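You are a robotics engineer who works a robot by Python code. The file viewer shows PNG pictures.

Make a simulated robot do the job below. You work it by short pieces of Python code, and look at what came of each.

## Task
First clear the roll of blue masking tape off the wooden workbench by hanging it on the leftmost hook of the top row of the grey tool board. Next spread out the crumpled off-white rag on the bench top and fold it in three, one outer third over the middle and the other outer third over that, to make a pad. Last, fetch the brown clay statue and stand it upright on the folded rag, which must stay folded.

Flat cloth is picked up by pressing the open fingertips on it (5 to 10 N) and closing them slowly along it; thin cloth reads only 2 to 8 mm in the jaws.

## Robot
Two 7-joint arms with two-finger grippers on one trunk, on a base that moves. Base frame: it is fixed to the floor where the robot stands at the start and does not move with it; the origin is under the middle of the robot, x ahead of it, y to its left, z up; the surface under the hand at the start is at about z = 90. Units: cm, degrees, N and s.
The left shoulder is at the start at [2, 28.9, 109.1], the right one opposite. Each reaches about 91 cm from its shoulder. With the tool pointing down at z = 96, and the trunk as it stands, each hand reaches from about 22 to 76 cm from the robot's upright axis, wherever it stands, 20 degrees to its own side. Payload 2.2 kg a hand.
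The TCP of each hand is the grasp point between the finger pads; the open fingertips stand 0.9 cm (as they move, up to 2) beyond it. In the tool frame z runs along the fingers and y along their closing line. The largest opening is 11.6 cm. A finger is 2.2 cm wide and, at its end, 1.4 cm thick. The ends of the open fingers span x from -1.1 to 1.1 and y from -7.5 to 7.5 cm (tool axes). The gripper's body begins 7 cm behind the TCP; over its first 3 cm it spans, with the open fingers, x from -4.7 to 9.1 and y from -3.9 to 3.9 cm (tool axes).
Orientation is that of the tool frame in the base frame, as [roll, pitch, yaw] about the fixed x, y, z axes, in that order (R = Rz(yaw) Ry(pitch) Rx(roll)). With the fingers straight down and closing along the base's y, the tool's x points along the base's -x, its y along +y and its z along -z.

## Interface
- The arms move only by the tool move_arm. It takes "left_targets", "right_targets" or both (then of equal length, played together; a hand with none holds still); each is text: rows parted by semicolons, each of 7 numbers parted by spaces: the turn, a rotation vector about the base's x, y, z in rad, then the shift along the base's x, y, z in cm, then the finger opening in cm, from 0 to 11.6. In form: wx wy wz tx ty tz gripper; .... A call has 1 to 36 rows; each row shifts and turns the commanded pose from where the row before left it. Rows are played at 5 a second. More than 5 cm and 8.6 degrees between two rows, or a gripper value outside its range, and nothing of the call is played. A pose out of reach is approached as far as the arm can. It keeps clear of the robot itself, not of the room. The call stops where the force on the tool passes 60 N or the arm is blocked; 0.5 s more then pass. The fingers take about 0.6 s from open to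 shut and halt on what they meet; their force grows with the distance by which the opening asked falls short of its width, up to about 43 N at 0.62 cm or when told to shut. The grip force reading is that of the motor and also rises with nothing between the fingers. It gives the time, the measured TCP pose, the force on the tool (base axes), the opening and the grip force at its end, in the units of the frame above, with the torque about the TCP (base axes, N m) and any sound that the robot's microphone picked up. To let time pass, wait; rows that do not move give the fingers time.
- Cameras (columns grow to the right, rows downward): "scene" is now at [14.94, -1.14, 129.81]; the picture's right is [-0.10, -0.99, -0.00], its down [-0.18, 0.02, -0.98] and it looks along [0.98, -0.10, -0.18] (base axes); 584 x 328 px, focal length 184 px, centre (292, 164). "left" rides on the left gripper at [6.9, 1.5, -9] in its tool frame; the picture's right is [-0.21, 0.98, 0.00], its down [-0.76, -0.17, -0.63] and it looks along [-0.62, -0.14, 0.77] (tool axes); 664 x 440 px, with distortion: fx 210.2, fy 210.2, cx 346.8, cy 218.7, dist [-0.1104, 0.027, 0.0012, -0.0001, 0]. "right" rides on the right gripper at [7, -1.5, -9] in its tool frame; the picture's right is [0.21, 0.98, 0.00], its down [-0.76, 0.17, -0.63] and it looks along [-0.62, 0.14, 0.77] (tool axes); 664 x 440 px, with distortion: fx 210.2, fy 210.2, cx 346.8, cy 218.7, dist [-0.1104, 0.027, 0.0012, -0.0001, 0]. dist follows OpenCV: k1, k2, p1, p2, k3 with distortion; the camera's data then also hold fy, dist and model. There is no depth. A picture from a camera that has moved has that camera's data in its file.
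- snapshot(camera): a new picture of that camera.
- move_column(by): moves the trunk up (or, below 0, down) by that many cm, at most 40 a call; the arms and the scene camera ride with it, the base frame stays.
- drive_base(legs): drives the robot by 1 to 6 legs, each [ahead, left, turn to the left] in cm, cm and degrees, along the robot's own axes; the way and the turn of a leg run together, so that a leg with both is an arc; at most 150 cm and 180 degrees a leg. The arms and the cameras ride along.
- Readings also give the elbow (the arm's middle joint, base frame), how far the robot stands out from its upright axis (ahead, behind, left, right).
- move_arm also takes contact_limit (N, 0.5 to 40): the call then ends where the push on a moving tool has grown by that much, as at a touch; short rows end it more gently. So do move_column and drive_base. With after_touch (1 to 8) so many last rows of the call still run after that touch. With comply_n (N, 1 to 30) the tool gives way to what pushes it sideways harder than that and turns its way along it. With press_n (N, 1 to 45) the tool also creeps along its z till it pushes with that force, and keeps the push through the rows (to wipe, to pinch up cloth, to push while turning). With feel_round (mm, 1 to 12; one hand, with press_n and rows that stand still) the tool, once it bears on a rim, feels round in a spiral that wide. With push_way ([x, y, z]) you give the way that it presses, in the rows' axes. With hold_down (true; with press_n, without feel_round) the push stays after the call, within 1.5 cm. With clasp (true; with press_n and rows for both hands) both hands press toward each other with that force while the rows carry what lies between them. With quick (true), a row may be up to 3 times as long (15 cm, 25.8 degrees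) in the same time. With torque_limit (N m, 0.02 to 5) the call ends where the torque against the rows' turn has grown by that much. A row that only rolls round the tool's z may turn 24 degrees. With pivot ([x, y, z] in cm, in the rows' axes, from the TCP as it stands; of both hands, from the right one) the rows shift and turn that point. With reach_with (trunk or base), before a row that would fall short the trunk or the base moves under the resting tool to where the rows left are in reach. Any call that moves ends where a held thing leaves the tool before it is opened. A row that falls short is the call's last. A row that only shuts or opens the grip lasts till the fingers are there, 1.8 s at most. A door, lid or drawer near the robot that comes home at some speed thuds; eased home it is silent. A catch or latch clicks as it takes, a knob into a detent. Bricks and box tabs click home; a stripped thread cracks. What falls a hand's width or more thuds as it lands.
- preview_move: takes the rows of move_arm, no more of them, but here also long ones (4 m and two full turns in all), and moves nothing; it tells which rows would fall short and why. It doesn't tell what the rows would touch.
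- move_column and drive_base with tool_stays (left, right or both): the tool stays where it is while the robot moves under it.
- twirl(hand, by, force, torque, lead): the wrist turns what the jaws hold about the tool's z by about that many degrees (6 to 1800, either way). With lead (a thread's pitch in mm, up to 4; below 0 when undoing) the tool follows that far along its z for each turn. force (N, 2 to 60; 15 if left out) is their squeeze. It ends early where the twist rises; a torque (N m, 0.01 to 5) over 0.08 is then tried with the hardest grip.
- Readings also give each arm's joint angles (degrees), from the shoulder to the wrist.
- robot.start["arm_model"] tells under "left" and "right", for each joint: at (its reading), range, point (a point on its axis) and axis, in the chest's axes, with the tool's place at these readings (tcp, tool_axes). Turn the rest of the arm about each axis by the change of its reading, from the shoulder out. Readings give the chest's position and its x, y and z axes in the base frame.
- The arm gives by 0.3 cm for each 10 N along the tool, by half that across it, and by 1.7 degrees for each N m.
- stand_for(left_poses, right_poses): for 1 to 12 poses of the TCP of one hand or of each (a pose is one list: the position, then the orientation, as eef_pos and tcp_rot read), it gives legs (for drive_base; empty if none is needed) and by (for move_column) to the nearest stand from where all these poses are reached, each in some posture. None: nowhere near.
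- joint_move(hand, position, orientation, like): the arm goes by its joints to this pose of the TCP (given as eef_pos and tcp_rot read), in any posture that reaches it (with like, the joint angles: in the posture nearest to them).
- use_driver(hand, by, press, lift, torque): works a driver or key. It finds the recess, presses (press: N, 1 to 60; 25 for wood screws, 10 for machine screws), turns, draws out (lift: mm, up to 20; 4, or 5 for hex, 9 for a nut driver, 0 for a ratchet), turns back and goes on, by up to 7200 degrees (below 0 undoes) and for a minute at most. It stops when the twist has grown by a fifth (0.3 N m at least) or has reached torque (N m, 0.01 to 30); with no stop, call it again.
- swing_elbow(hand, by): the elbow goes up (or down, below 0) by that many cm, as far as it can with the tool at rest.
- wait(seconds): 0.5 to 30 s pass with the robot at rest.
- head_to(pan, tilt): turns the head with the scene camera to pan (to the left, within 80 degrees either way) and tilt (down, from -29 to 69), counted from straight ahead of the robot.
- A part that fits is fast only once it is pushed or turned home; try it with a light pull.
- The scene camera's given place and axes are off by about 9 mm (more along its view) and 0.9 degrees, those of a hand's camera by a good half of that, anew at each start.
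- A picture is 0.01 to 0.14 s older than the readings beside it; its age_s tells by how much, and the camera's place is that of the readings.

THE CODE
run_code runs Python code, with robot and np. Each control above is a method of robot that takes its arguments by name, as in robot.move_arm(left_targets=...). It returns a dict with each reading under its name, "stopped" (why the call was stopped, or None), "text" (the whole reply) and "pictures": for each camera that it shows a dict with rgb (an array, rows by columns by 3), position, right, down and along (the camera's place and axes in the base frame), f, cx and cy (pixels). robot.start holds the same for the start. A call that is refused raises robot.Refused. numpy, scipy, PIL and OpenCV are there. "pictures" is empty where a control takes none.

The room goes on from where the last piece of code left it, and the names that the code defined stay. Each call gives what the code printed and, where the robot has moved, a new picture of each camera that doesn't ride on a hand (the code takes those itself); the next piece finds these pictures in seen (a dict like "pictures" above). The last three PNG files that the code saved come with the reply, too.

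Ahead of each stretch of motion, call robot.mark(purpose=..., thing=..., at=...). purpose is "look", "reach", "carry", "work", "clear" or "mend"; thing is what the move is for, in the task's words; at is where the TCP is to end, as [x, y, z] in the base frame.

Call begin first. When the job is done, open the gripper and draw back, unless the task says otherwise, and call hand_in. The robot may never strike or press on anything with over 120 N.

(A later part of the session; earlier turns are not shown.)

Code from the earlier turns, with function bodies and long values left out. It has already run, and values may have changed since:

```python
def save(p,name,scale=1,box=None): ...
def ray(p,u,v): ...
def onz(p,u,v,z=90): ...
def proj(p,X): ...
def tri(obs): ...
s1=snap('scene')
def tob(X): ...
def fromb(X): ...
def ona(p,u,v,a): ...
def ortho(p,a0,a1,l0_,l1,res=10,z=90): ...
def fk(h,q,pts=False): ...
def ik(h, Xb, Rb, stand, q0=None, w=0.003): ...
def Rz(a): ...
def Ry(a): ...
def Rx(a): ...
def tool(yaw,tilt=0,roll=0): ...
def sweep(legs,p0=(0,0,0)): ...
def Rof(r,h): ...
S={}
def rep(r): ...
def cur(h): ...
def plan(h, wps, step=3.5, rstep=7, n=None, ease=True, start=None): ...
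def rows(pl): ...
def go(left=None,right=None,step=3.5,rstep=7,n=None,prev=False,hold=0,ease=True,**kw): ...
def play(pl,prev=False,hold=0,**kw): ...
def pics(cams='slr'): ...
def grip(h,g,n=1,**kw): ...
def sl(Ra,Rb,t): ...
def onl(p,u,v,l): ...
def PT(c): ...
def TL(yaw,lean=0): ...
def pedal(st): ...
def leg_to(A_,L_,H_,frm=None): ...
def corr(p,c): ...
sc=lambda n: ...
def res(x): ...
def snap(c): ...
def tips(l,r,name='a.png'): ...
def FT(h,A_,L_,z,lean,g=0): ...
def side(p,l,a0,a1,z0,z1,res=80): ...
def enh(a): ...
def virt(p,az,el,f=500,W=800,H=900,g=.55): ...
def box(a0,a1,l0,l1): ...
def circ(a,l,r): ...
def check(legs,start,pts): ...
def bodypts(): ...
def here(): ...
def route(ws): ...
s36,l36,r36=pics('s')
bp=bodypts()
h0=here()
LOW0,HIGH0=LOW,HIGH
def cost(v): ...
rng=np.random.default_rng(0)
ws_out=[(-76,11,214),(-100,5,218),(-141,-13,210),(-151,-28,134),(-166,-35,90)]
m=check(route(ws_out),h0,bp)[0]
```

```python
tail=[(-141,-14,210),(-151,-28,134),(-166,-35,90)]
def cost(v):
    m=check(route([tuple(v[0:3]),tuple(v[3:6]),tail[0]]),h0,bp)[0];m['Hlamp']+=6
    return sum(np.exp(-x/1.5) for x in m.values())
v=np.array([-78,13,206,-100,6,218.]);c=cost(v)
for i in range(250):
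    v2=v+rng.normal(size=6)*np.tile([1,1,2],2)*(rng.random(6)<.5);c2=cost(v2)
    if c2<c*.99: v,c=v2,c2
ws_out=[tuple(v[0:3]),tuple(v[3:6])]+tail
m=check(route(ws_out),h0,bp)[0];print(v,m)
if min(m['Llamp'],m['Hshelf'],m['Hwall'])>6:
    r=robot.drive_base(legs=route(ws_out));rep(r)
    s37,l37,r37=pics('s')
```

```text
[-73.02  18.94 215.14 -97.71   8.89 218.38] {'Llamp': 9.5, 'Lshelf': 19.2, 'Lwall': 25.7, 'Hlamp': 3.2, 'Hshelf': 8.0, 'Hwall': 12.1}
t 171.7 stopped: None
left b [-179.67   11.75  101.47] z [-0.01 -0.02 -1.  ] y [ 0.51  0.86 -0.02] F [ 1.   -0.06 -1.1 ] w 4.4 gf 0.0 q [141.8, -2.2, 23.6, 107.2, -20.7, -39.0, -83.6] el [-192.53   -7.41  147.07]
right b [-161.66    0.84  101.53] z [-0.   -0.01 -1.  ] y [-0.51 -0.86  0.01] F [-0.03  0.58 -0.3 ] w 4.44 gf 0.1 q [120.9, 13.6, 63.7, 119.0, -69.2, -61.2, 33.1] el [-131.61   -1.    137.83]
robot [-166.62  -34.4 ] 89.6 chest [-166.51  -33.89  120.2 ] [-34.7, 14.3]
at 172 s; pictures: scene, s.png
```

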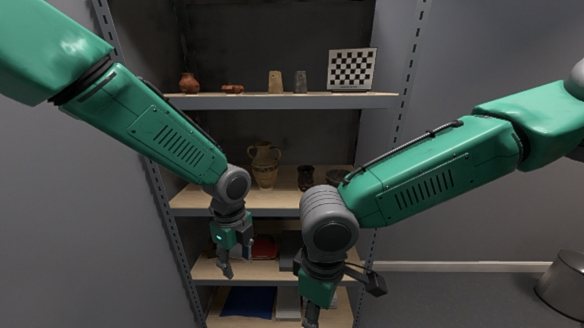

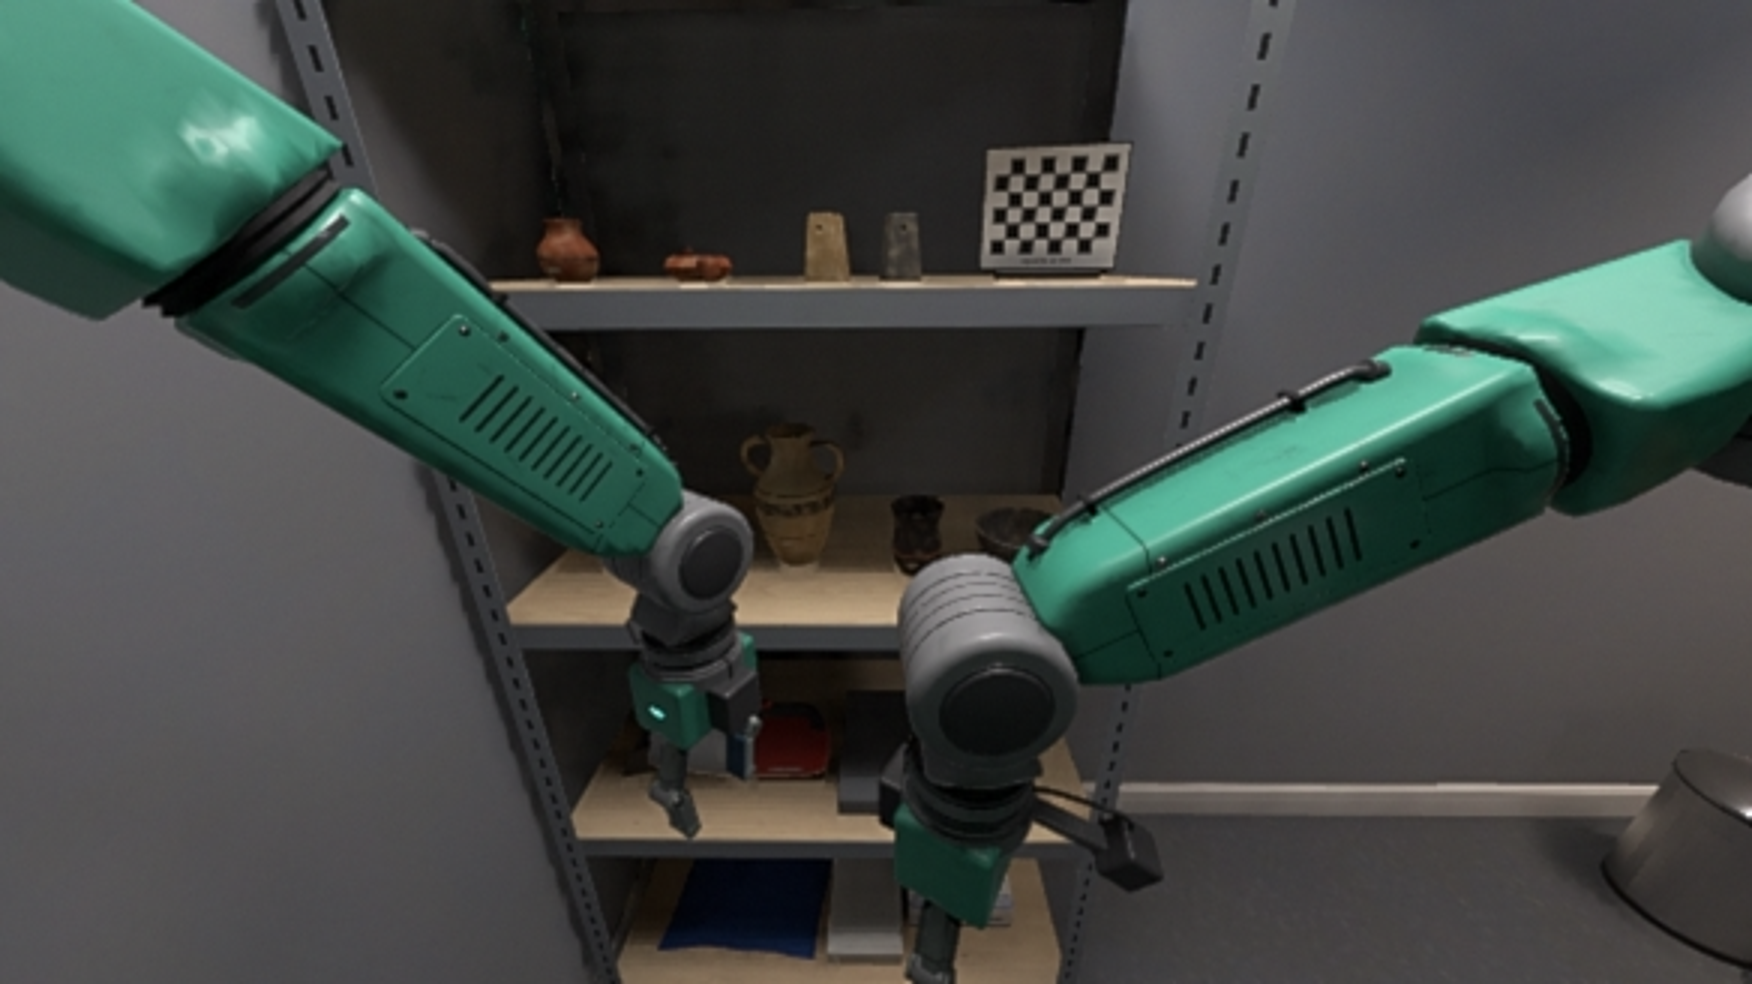

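```python
def gam(a,g=.55): return (255*(a/255)**g).astype(np.uint8)
save(gam(s37['rgb'][130:328,160:390]),'a.png',6)
save(gam(l37['rgb']),'l.png',2);save(gam(r37['rgb']),'r.png',2)
```

```text
at 172 s; pictures: a.png, l.png, r.png
```

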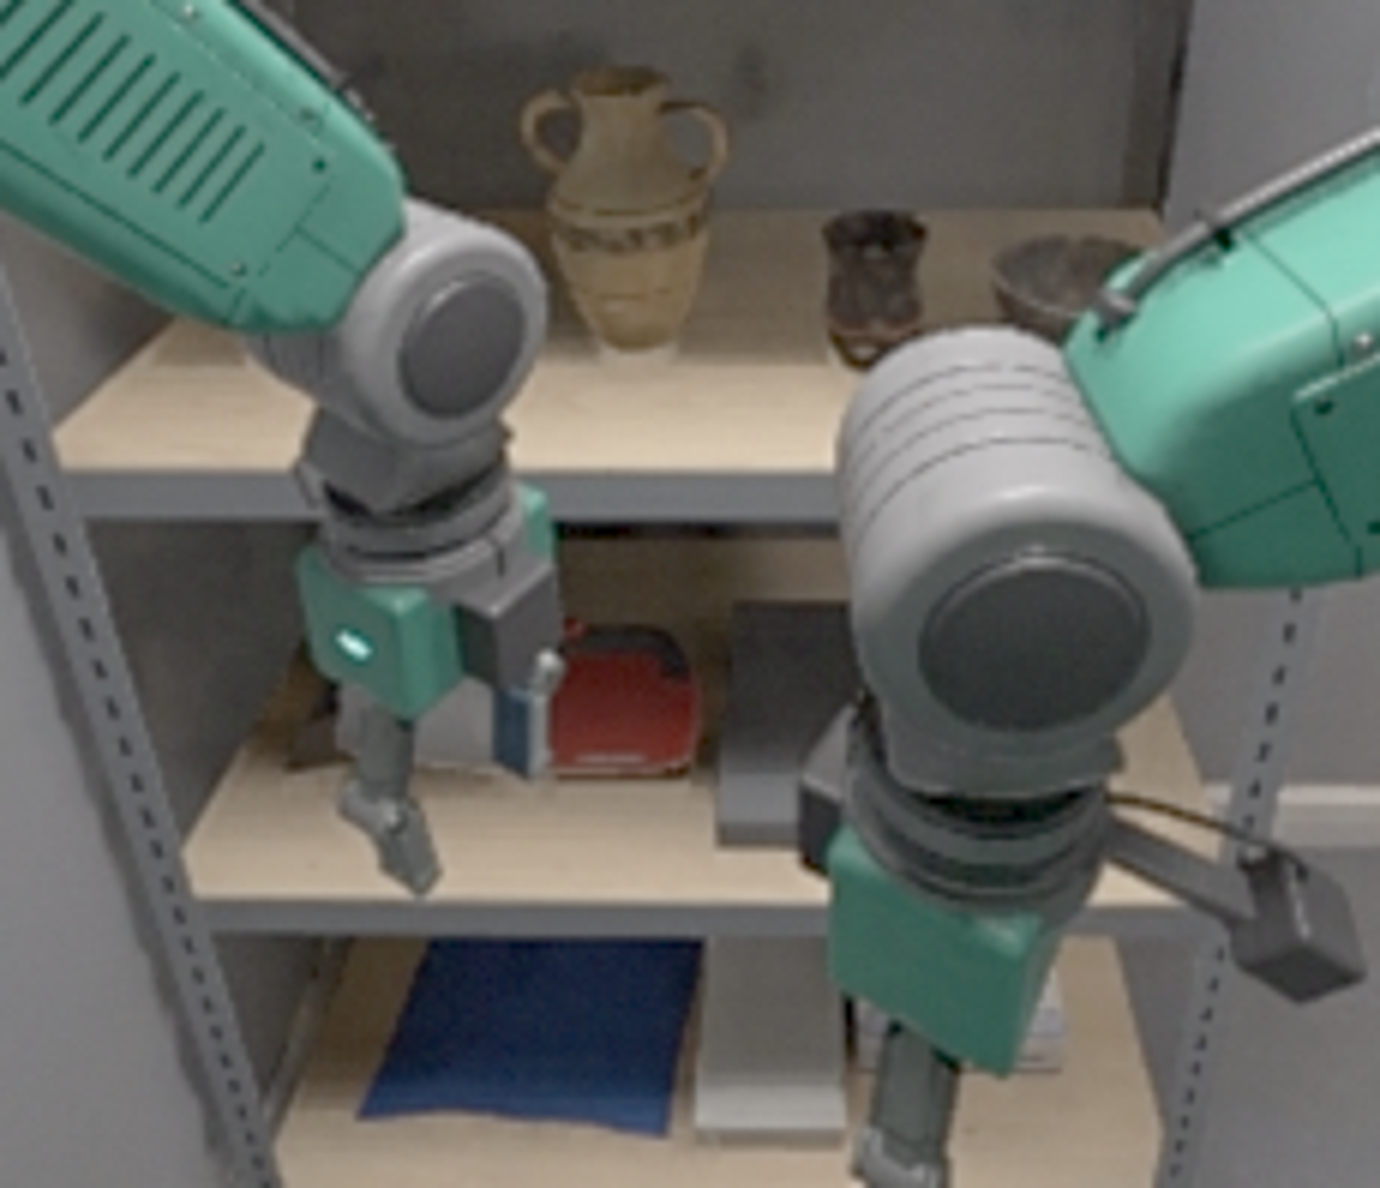

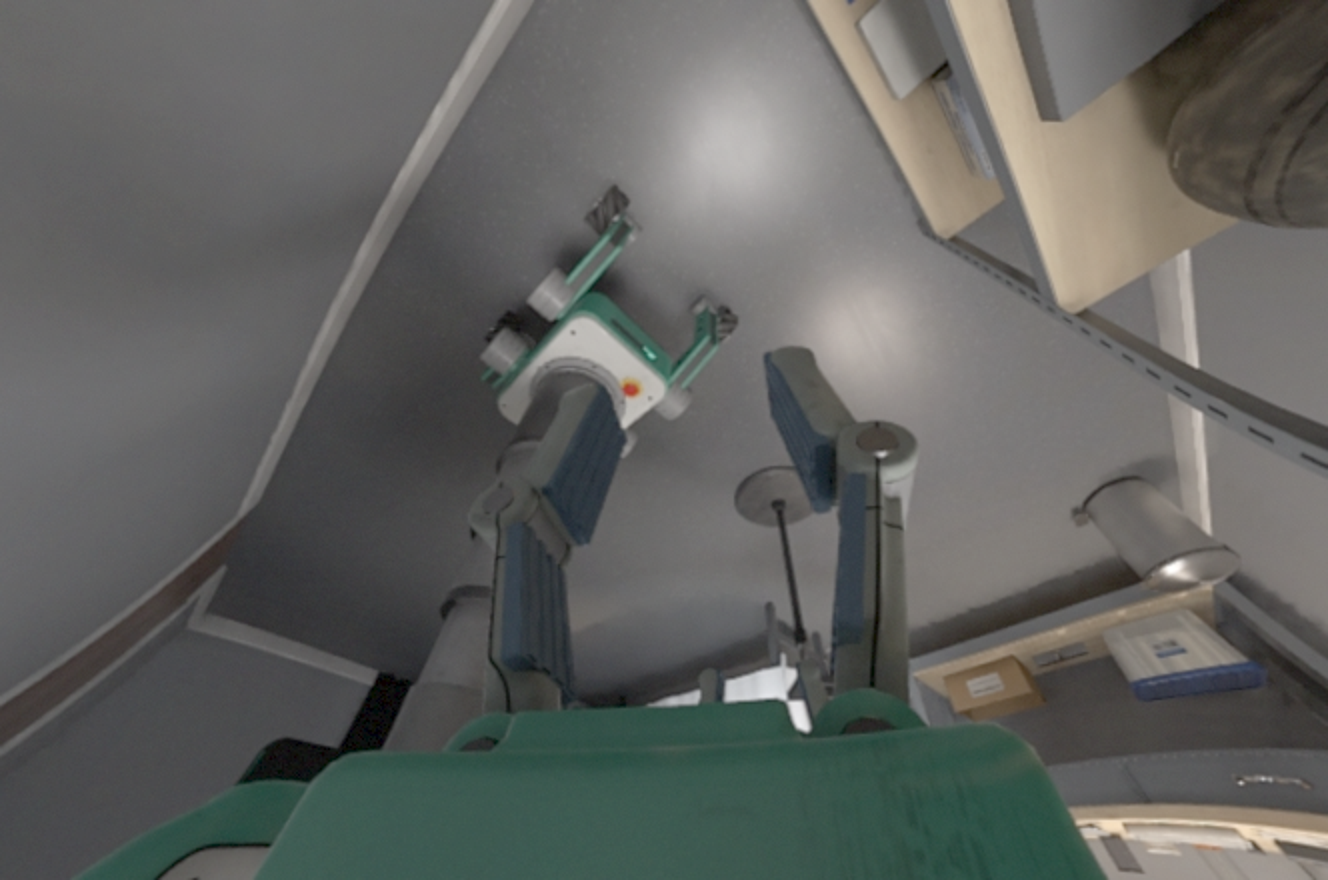

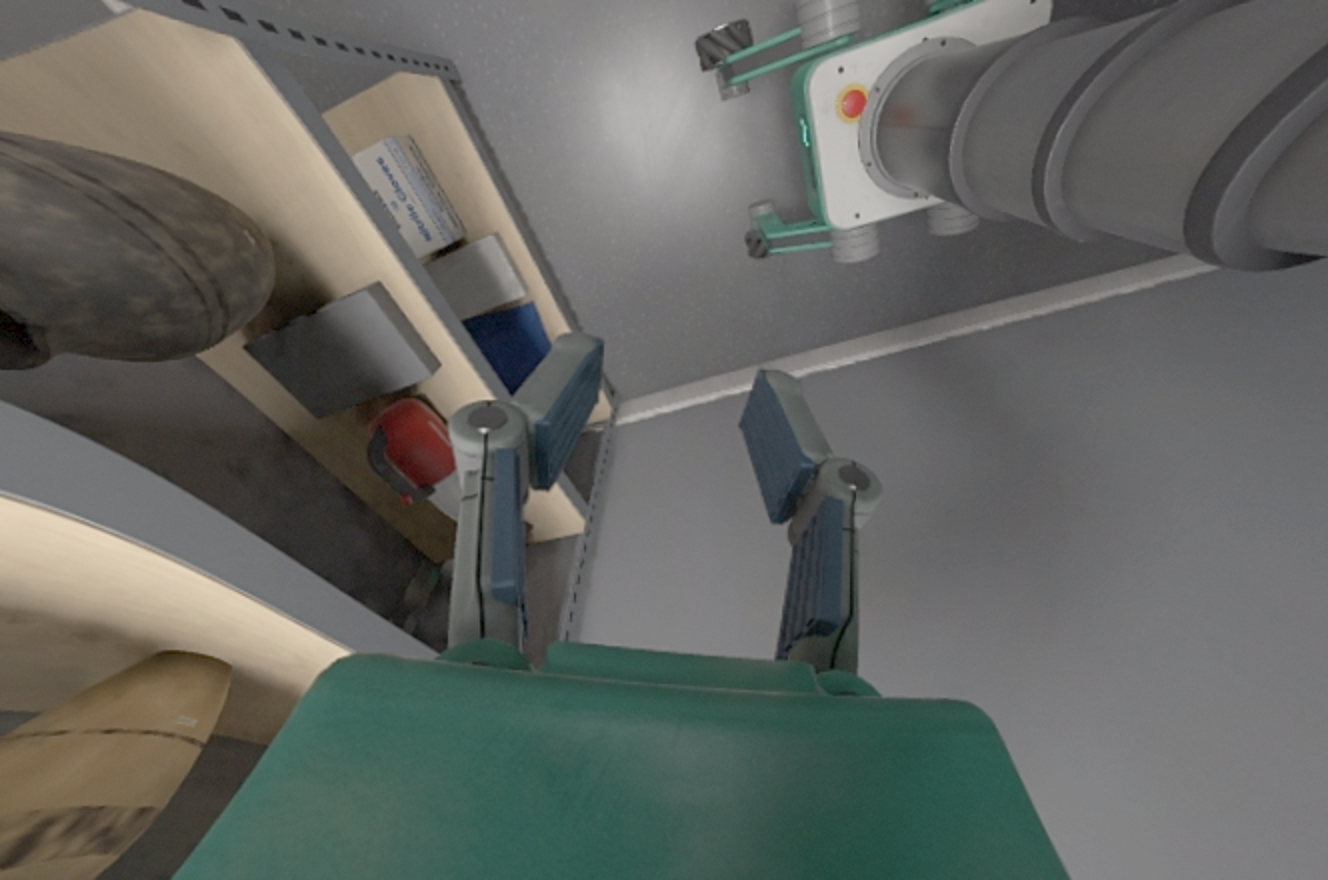

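```python
print(onl(s37,700/3,840/3,42),onl(s37,700/3,625/3,42),onl(s37,800/3,648/3,42))
print(tob(onz(s37,160+290/6,130+770/6,52.5)),tob(onz(s37,160+185/6,130+855/6,52.5)),tob(onz(s37,160+345/6,130+760/6,52.5)),tob(onz(l37,400/2,200/2,0)),tob(onz(l37,778/2,497/2,1)))
for st,P in [((-166.6,-34.4,89.6,86),[-203,18,74]),((-166.6,-14,89.6,86),[-208,58,62])]:
    for q0 in ([140,0,20,100,-20,0,-160],[140,0,0,100,-160,-60,0],[20,0,0,100,0,0,-160],[20,0,0,100,-160,0,0],[100,20,60,90,-100,-50,-100]):
        print(ik('left',P,tool(100,70,180),st,q0=q0))
```

```text
[-195.7    42.     52.63] [-190.21   42.     94.75] [-177.03   42.     90.82]
[-213.27   54.71   52.5 ] [-218.72   46.29   52.5 ] [-208.58   55.75   52.5 ] [-225.38  -48.37   -0.  ] [-78.5 -41.7   1. ]
(array([ 143.44,   -3.54,  -10.61,  137.03,    0.56,   62.13, -170.43]), 0.0, array([-193.67,   -8.12,  113.59]), array([-199.63,   -1.22,   81.09]))
(array([ 122.01,   64.81,   45.58,  136.72, -164.  ,  -72.04,  -75.79]), 1.15, array([-227.38,  -15.91,   93.58]), array([-199.38,   -0.84,   82.28]))
(array([ 139.82,  -17.36,  -18.34,  137.03,   -2.88,   62.45, -153.22]), 0.0, array([-185.42,   -7.42,  111.07]), array([-199.63,   -1.22,   81.09]))
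(array([ 119.9 ,   65.71,   48.1 ,  136.72, -164.  ,  -72.31,  -77.15]), 1.15, array([-227.61,  -16.05,   92.86]), array([-199.41,   -0.84,   82.28]))
(array([ 118.46,   66.26,   49.81,  136.72, -164.  ,  -72.49,  -78.03]), 1.15, array([-227.75,  -16.14,   92.4 ]), array([-199.43,   -0.84,   82.29]))
(array([ 113.91,    4.52,  -10.  ,   89.76,   -0.64,   45.35, -172.  ]), 0.0, array([-198.68,   22.64,   98.12]), array([-204.63,   38.78,   69.09]))
(array([  80.39,   52.42,   81.83,   88.38, -164.  ,  -44.97,  -93.57]), 3.46, array([-222.29,   12.73,   81.63]), array([-205.1 ,   40.23,   72.28]))
(array([ 111.38,   -4.76,  -20.43,   89.75,   -1.17,   45.51, -157.46]), 0.0, array([-193.33,   23.16,   96.79]), array([-204.63,   38.78,   69.09]))
(array([  78.45,   52.67,   84.67,   88.38, -164.  ,  -45.02,  -95.33]), 3.46, array([-222.39,   12.5 ,   80.99]), array([-205.21,   40.2 ,   72.27]))
(array([  76.76,   52.84,   87.12,   88.38, -164.  ,  -45.07,  -96.84]), 3.46, array([-222.45,   12.3 ,   80.43]), array([-205.3 ,   40.18,   72.26]))
at 172 s; pictures: none, as the robot has not moved
```

```python
Rn=tool(100,65,90);print(Rn[:,0],cur('left')[1][:,0])
if Rn[0,0]>0: Rn=tool(100,65,-90)
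w=[([-203,19,105],Rn,9)]
robot.mark(purpose='reach',thing='brown clay statue',at=list(fromb([-210,57,62])))
r=go(left=w,prev=True)
if 'every row' in r['text']:
    r=go(left=w)
    s38,l38,r38=pics('')
    save(gam(s38['rgb'][130:328,130:390]),'a.png',5);save(gam(l38['rgb']),'l.png',2)
```

```text
[-0.98 -0.17 -0.  ] [-0.86  0.51 -0.  ]
every row is in reach
t 175.3 stopped: None
left b [-203.1    19.07  104.99] z [-0.16  0.89 -0.42] y [-0.08  0.41  0.91] F [-0.22  0.69 -0.6 ] w 8.91 gf 0.1 q [139.3, -9.3, -13.8, 134.1, -1.8, 57.9, -72.1] el [-190.16   -6.29  145.94]
right b [-161.9     0.86  101.55] z [-0.   -0.01 -1.  ] y [-0.51 -0.86  0.01] F [-0.58 -0.03 -0.7 ] w 4.44 gf 0.1 q [120.9, 13.6, 63.7, 118.9, -69.2, -61.3, 33.1] el [-131.85   -1.4   137.8 ]
robot [-166.65  -34.41] 89.6 chest [-166.76  -33.89  120.27] [-34.7, 14.3]
  > left joints allow a turn about the tool's z of: [20.0, -350.0]
at 175 s; pictures: scene, a.png, l.png
```

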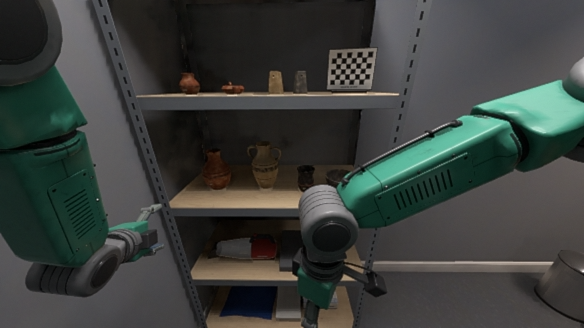

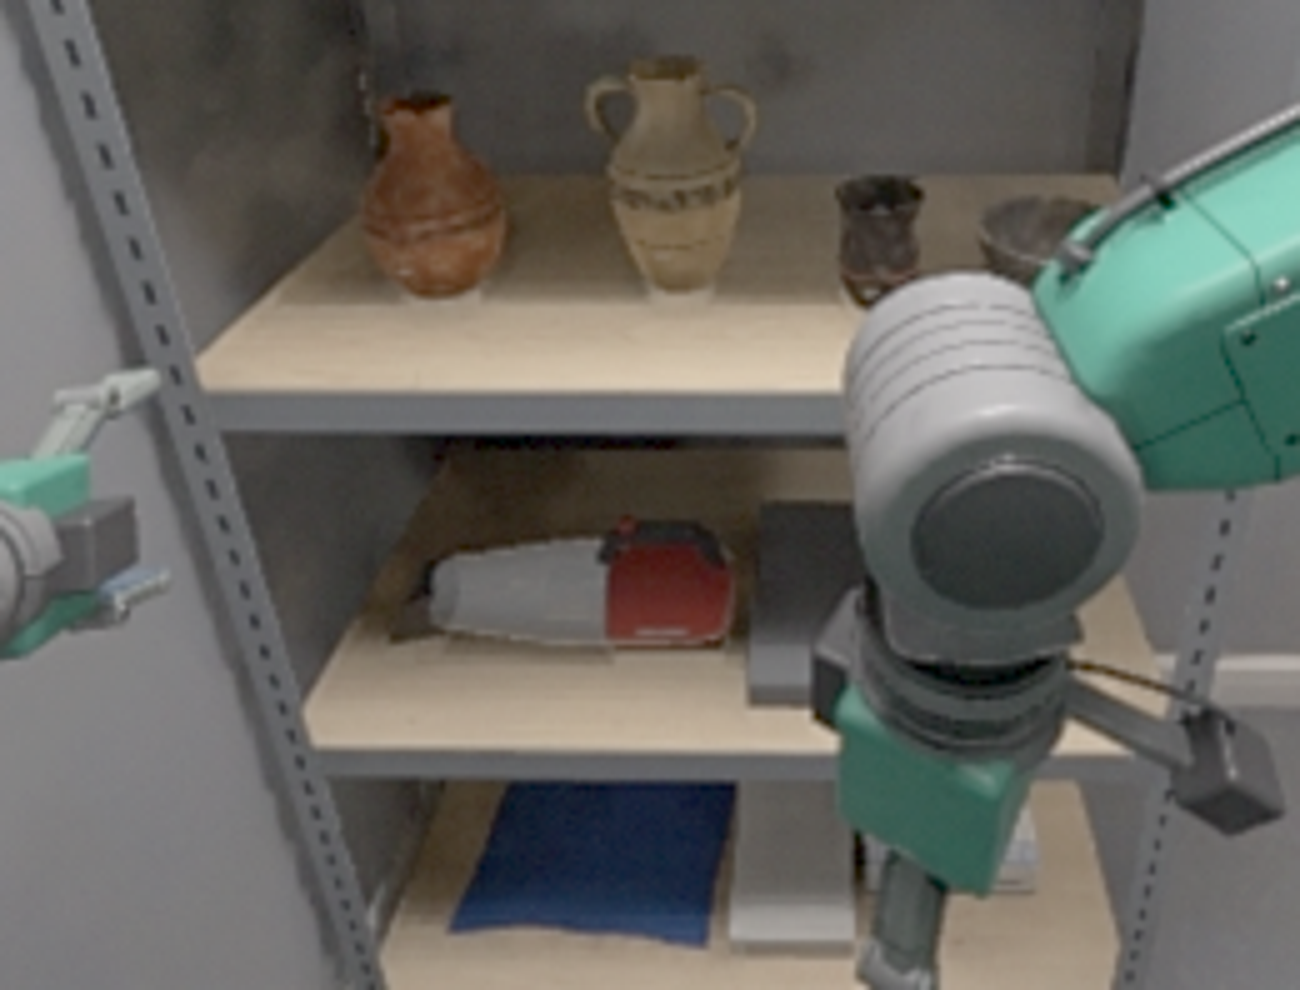

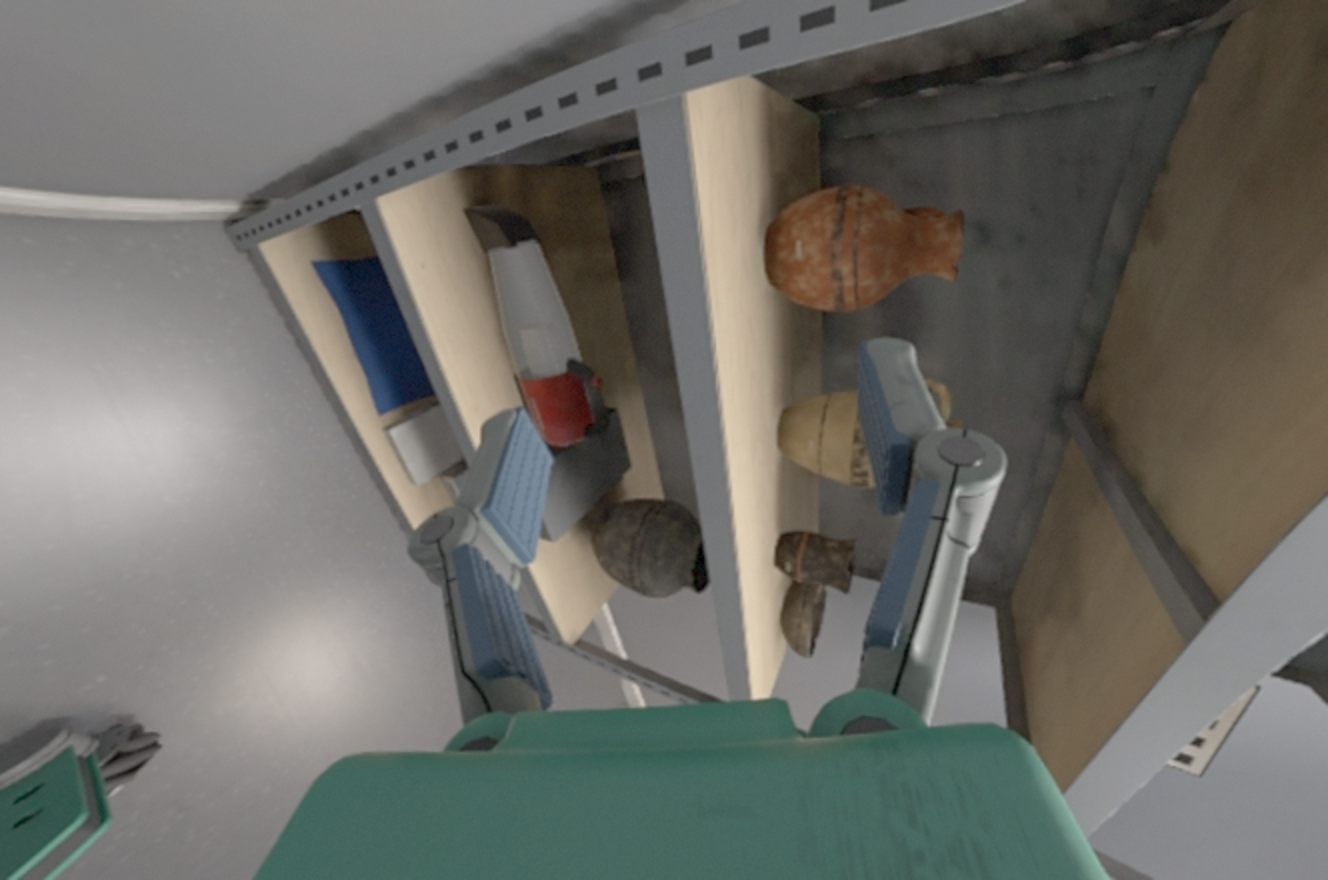

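```python
robot.mark(purpose='look',thing='brown clay statue',at=S['left_eef_pos'])
r=robot.head_to(pan=-80,tilt=5);S.update(r)
s39=snap('scene');save(gam(s39['rgb'],.7),'s.png',3)
save(gam(s38['rgb'][55:110,160:390]),'a.png',7)
```

```text
at 177 s; pictures: scene, s.png, a.png
```

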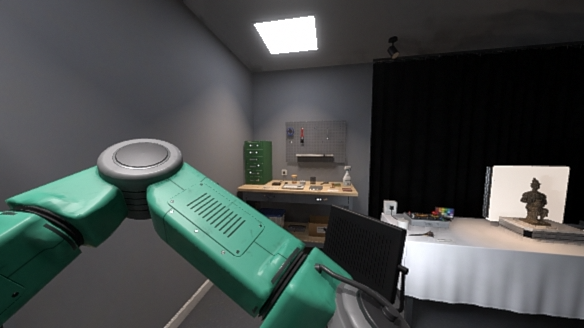

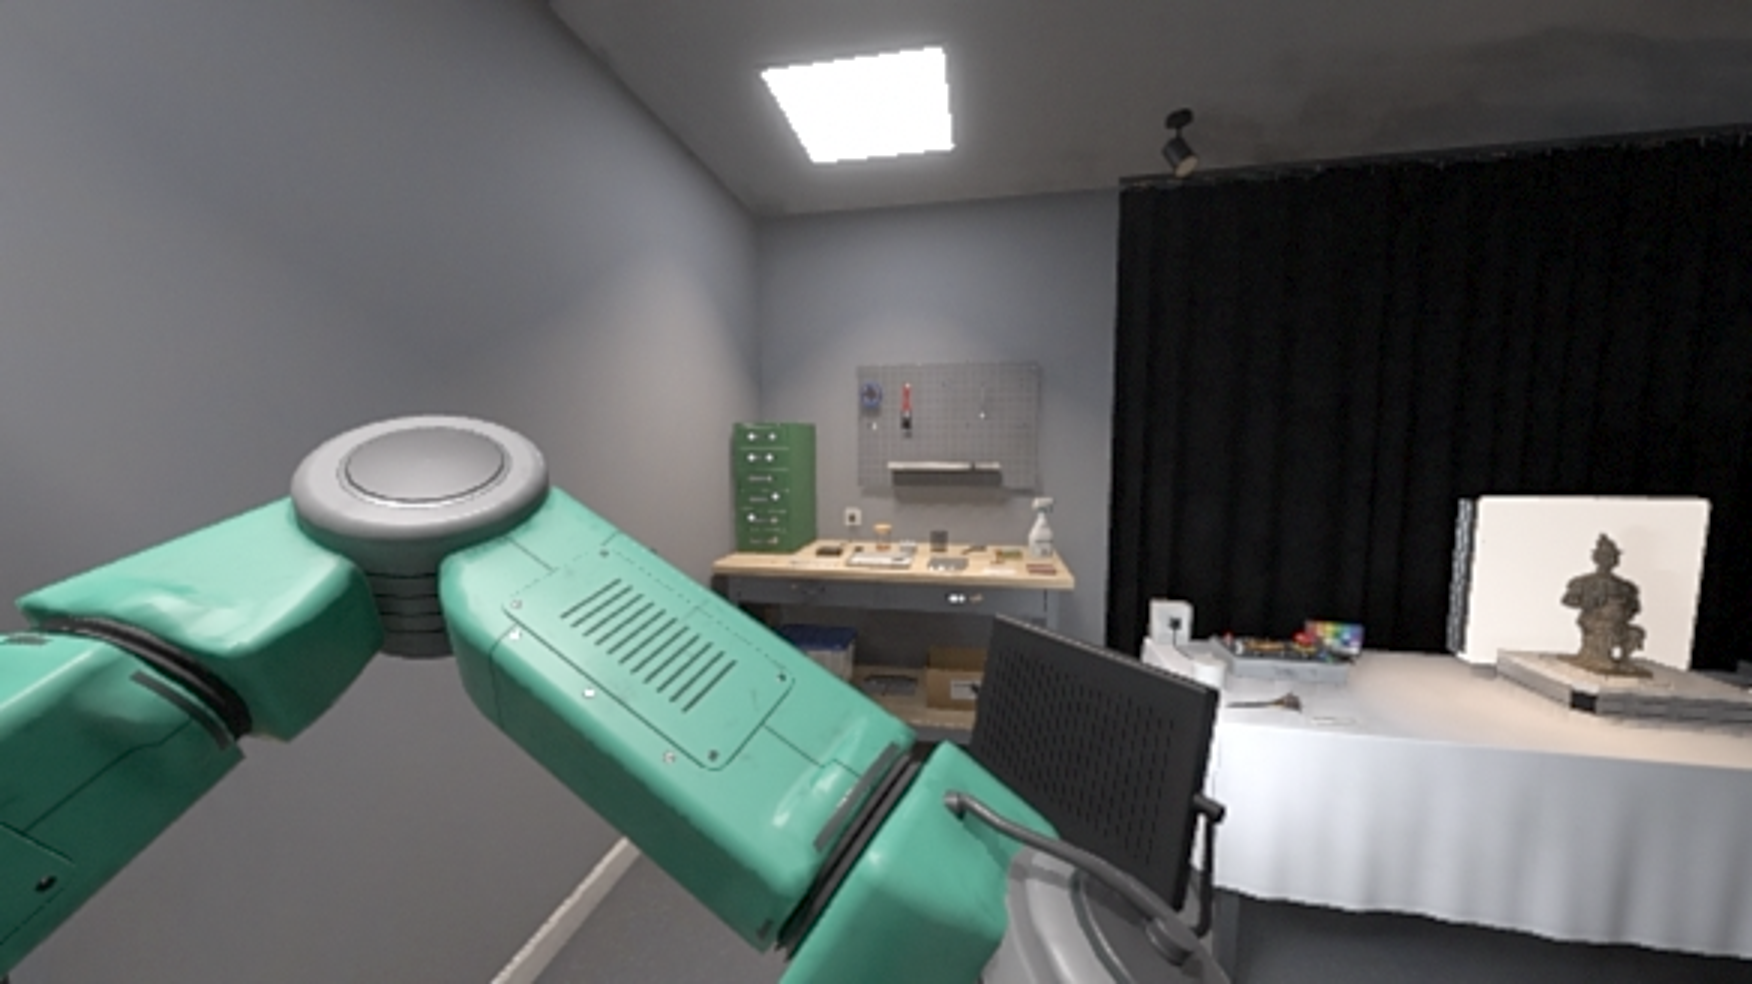

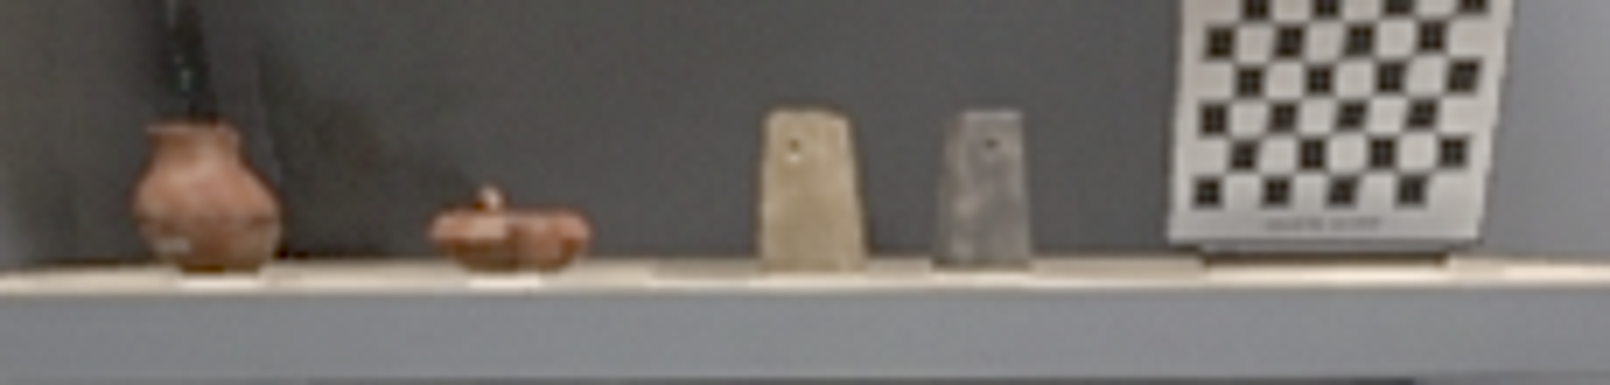

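```python
print(tob(s39['position']))
X,e=tri([(s39,1307/3,637/3),(s1,1709/3,700/3)]);print('estop',tob(X),e)
X,e=tri([(s39,1306/3,620/3),(s1,1612/3,640/3)]);print('cc',tob(X),e)
for z in (72,76,80):
    print(z,[tob(onz(s39,u/3,v/3,z))[:2] for u,v in [(1220,722),(1750,768),(1370,651),(1143,640),(1584,724)]],tob(onz(s39,1605/3,671/3,z+7)))
print(ona(s39,996/3,615/3,-70),ona(s39,1218/3,690/3,-87),ona(s39,1100/3,650/3,-78),ona(s39,1100/3,860/3,-78))
save(gam(s39['rgb'][155:260,470:584],.6),'a.png',10)
save(gam(ortho(l37,-240,80,-330,100,res=3,z=0)),'b.png')
save(gam(ortho(s36,-240,80,-330,100,res=3,z=0)),'c.png')
```

```text
[-156.8   -28.41  142.43]
estop [  20.6  -125.69   84.94] [0.11, 0.11]
cc [  29.89 -130.23   87.41] [0.0, 0.0]
72 [array([-10.42, -90.49]), array([ -12.95, -193.9 ]), array([  49.46, -160.7 ]), array([ 48.13, -88.85]), array([   3.47, -179.04])] [  22.89 -200.67   79.  ]
76 [array([-18.73, -86.96]), array([ -21.12, -184.5 ]), array([  37.75, -153.19]), array([ 36.49, -85.42]), array([  -5.63, -170.48])] [  11.56 -189.8    83.  ]
80 [array([-27.04, -83.43]), array([ -29.29, -175.1 ]), array([  26.03, -145.68]), array([ 24.85, -81.98]), array([ -14.73, -161.93])] [   0.23 -178.94   87.  ]
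[-70.   -32.26 115.35] [-87.  -57.6 112.8] [-78.   -46.12 113.59] [-78.   -47.08  82.54]
at 177 s; pictures: a.png, b.png, c.png
```

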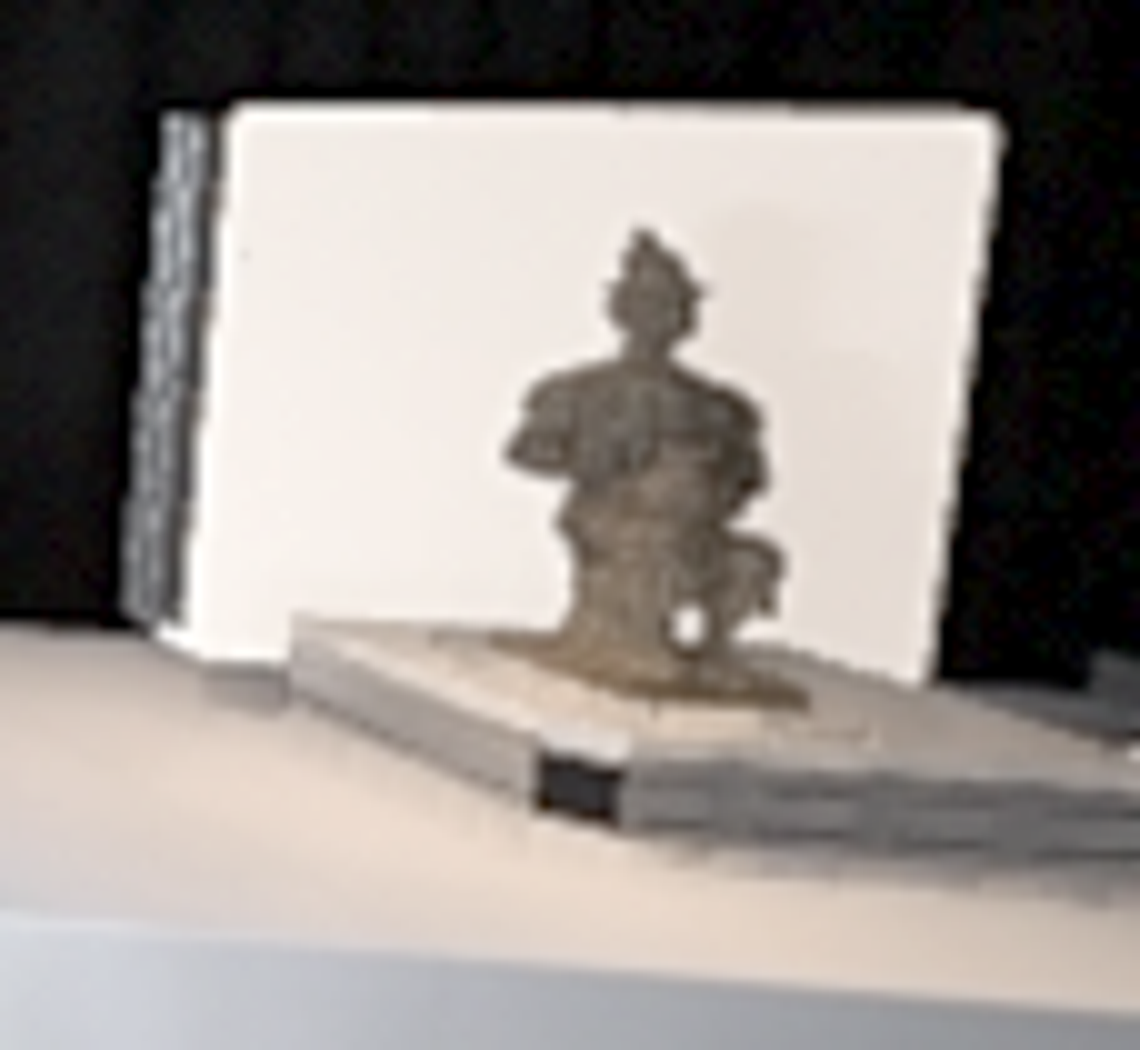

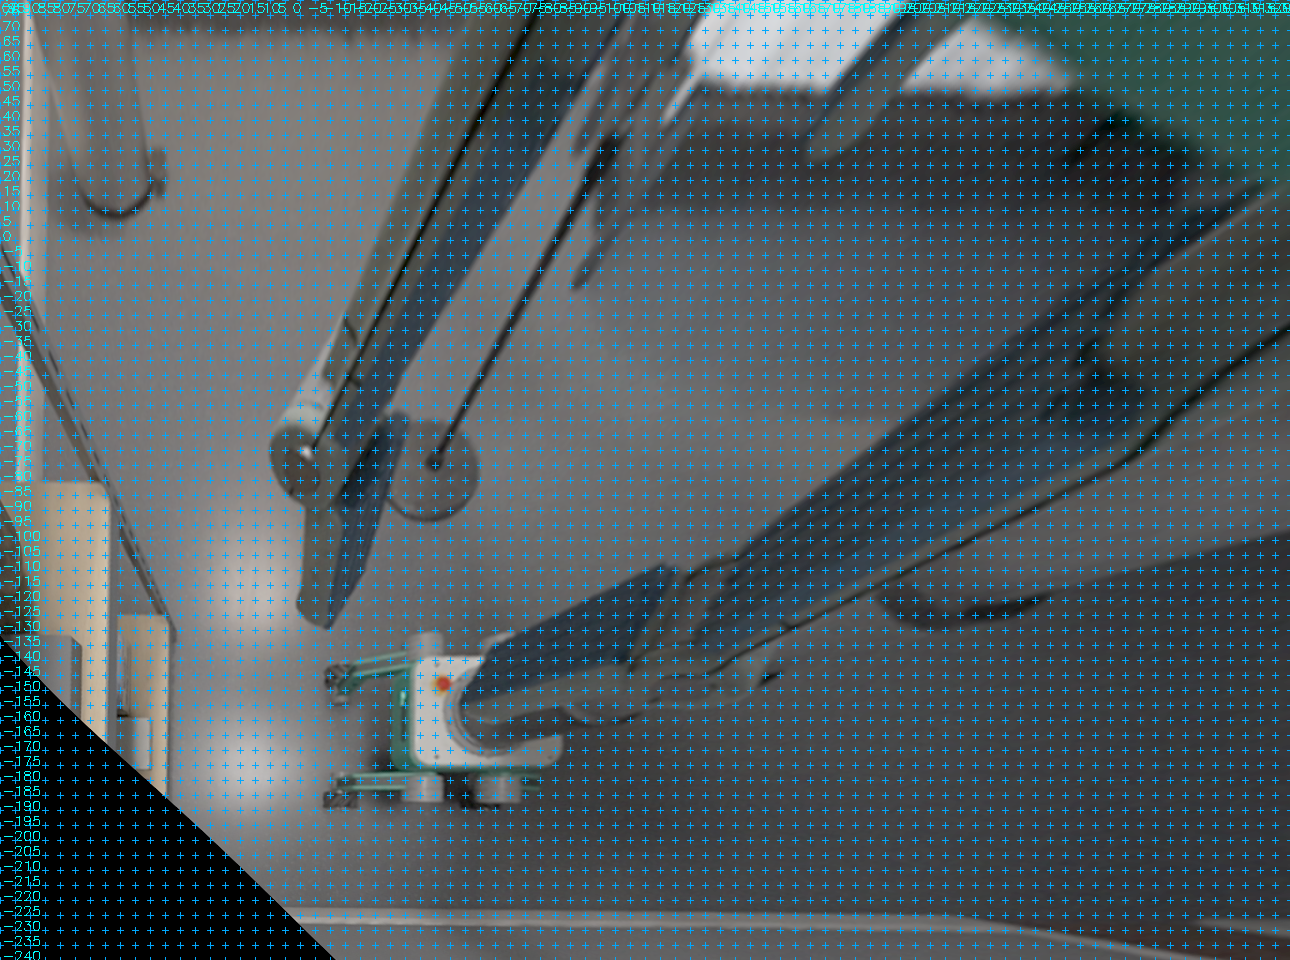

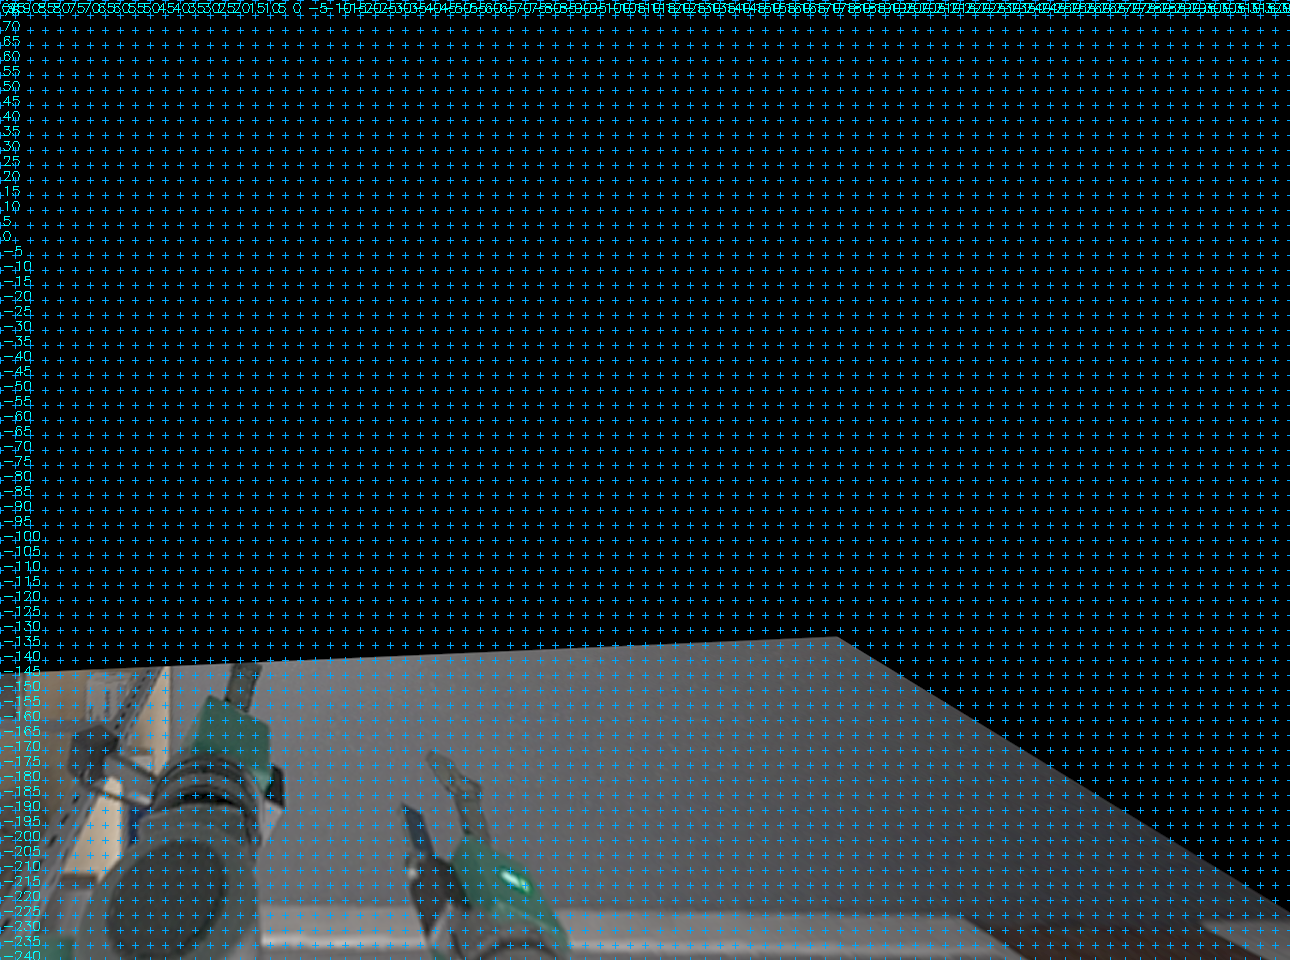

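```python
LOW=dict(LOW0);HIGH=dict(HIGH0);HIGH['lamp']=circ(-78,-44,17);LOW['wall']=HIGH['wall']=box(-224,-222,-250,84);LOW['table']=box(-22,40,-270,-85);HIGH.pop('table')
bp=bodypts();ws=[(-168,-75,80),(-165,-120,35)];print(check(route(ws),here(),bp))
robot.mark(purpose='reach',thing='brown clay statue',at=list(fromb([10,-188,105])))
r=robot.drive_base(legs=route(ws));rep(r)
r=robot.head_to(pan=-50,tilt=22);S.update(r)
s40=snap('scene');save(gam(s40['rgb'],.7),'s.png',3)
```

```text
({'Lbin': 99.0, 'Llamp': 41.4, 'Lshelf': 48.0, 'Lbench': 99.0, 'Ltable': 99.0, 'Lwall': 18.3, 'Hlamp': 22.2, 'Hshelf': 12.8, 'Hcab': 99.0, 'Hlwall': 55.8, 'Hwall': 9.2}, array([-164.99, -120.  ]), 35.0000000000002)
t 182.7 stopped: None
left b [-141.9   -58.9   105.05] z [ 0.64  0.64 -0.42] y [0.3  0.3  0.91] F [-0.11  1.61  0.  ] w 8.91 gf 0.1 q [139.3, -9.4, -13.7, 134.2, -1.7, 58.0, -72.1] el [-155.31  -84.11  145.52]
right b [-133.32 -102.99  101.56] z [-0.01 -0.01 -1.  ] y [-1.   -0.07  0.01] F [ 0.14 -0.03 -0.4 ] w 4.44 gf 0.0 q [120.9, 13.6, 63.7, 118.9, -69.2, -61.2, 33.0] el [-117.77 -129.11  137.41]
robot [-165.15 -119.58] 34.3 chest [-164.77 -118.87  120.2 ] [-34.7, 14.3]
at 184 s; pictures: scene, s.png
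```

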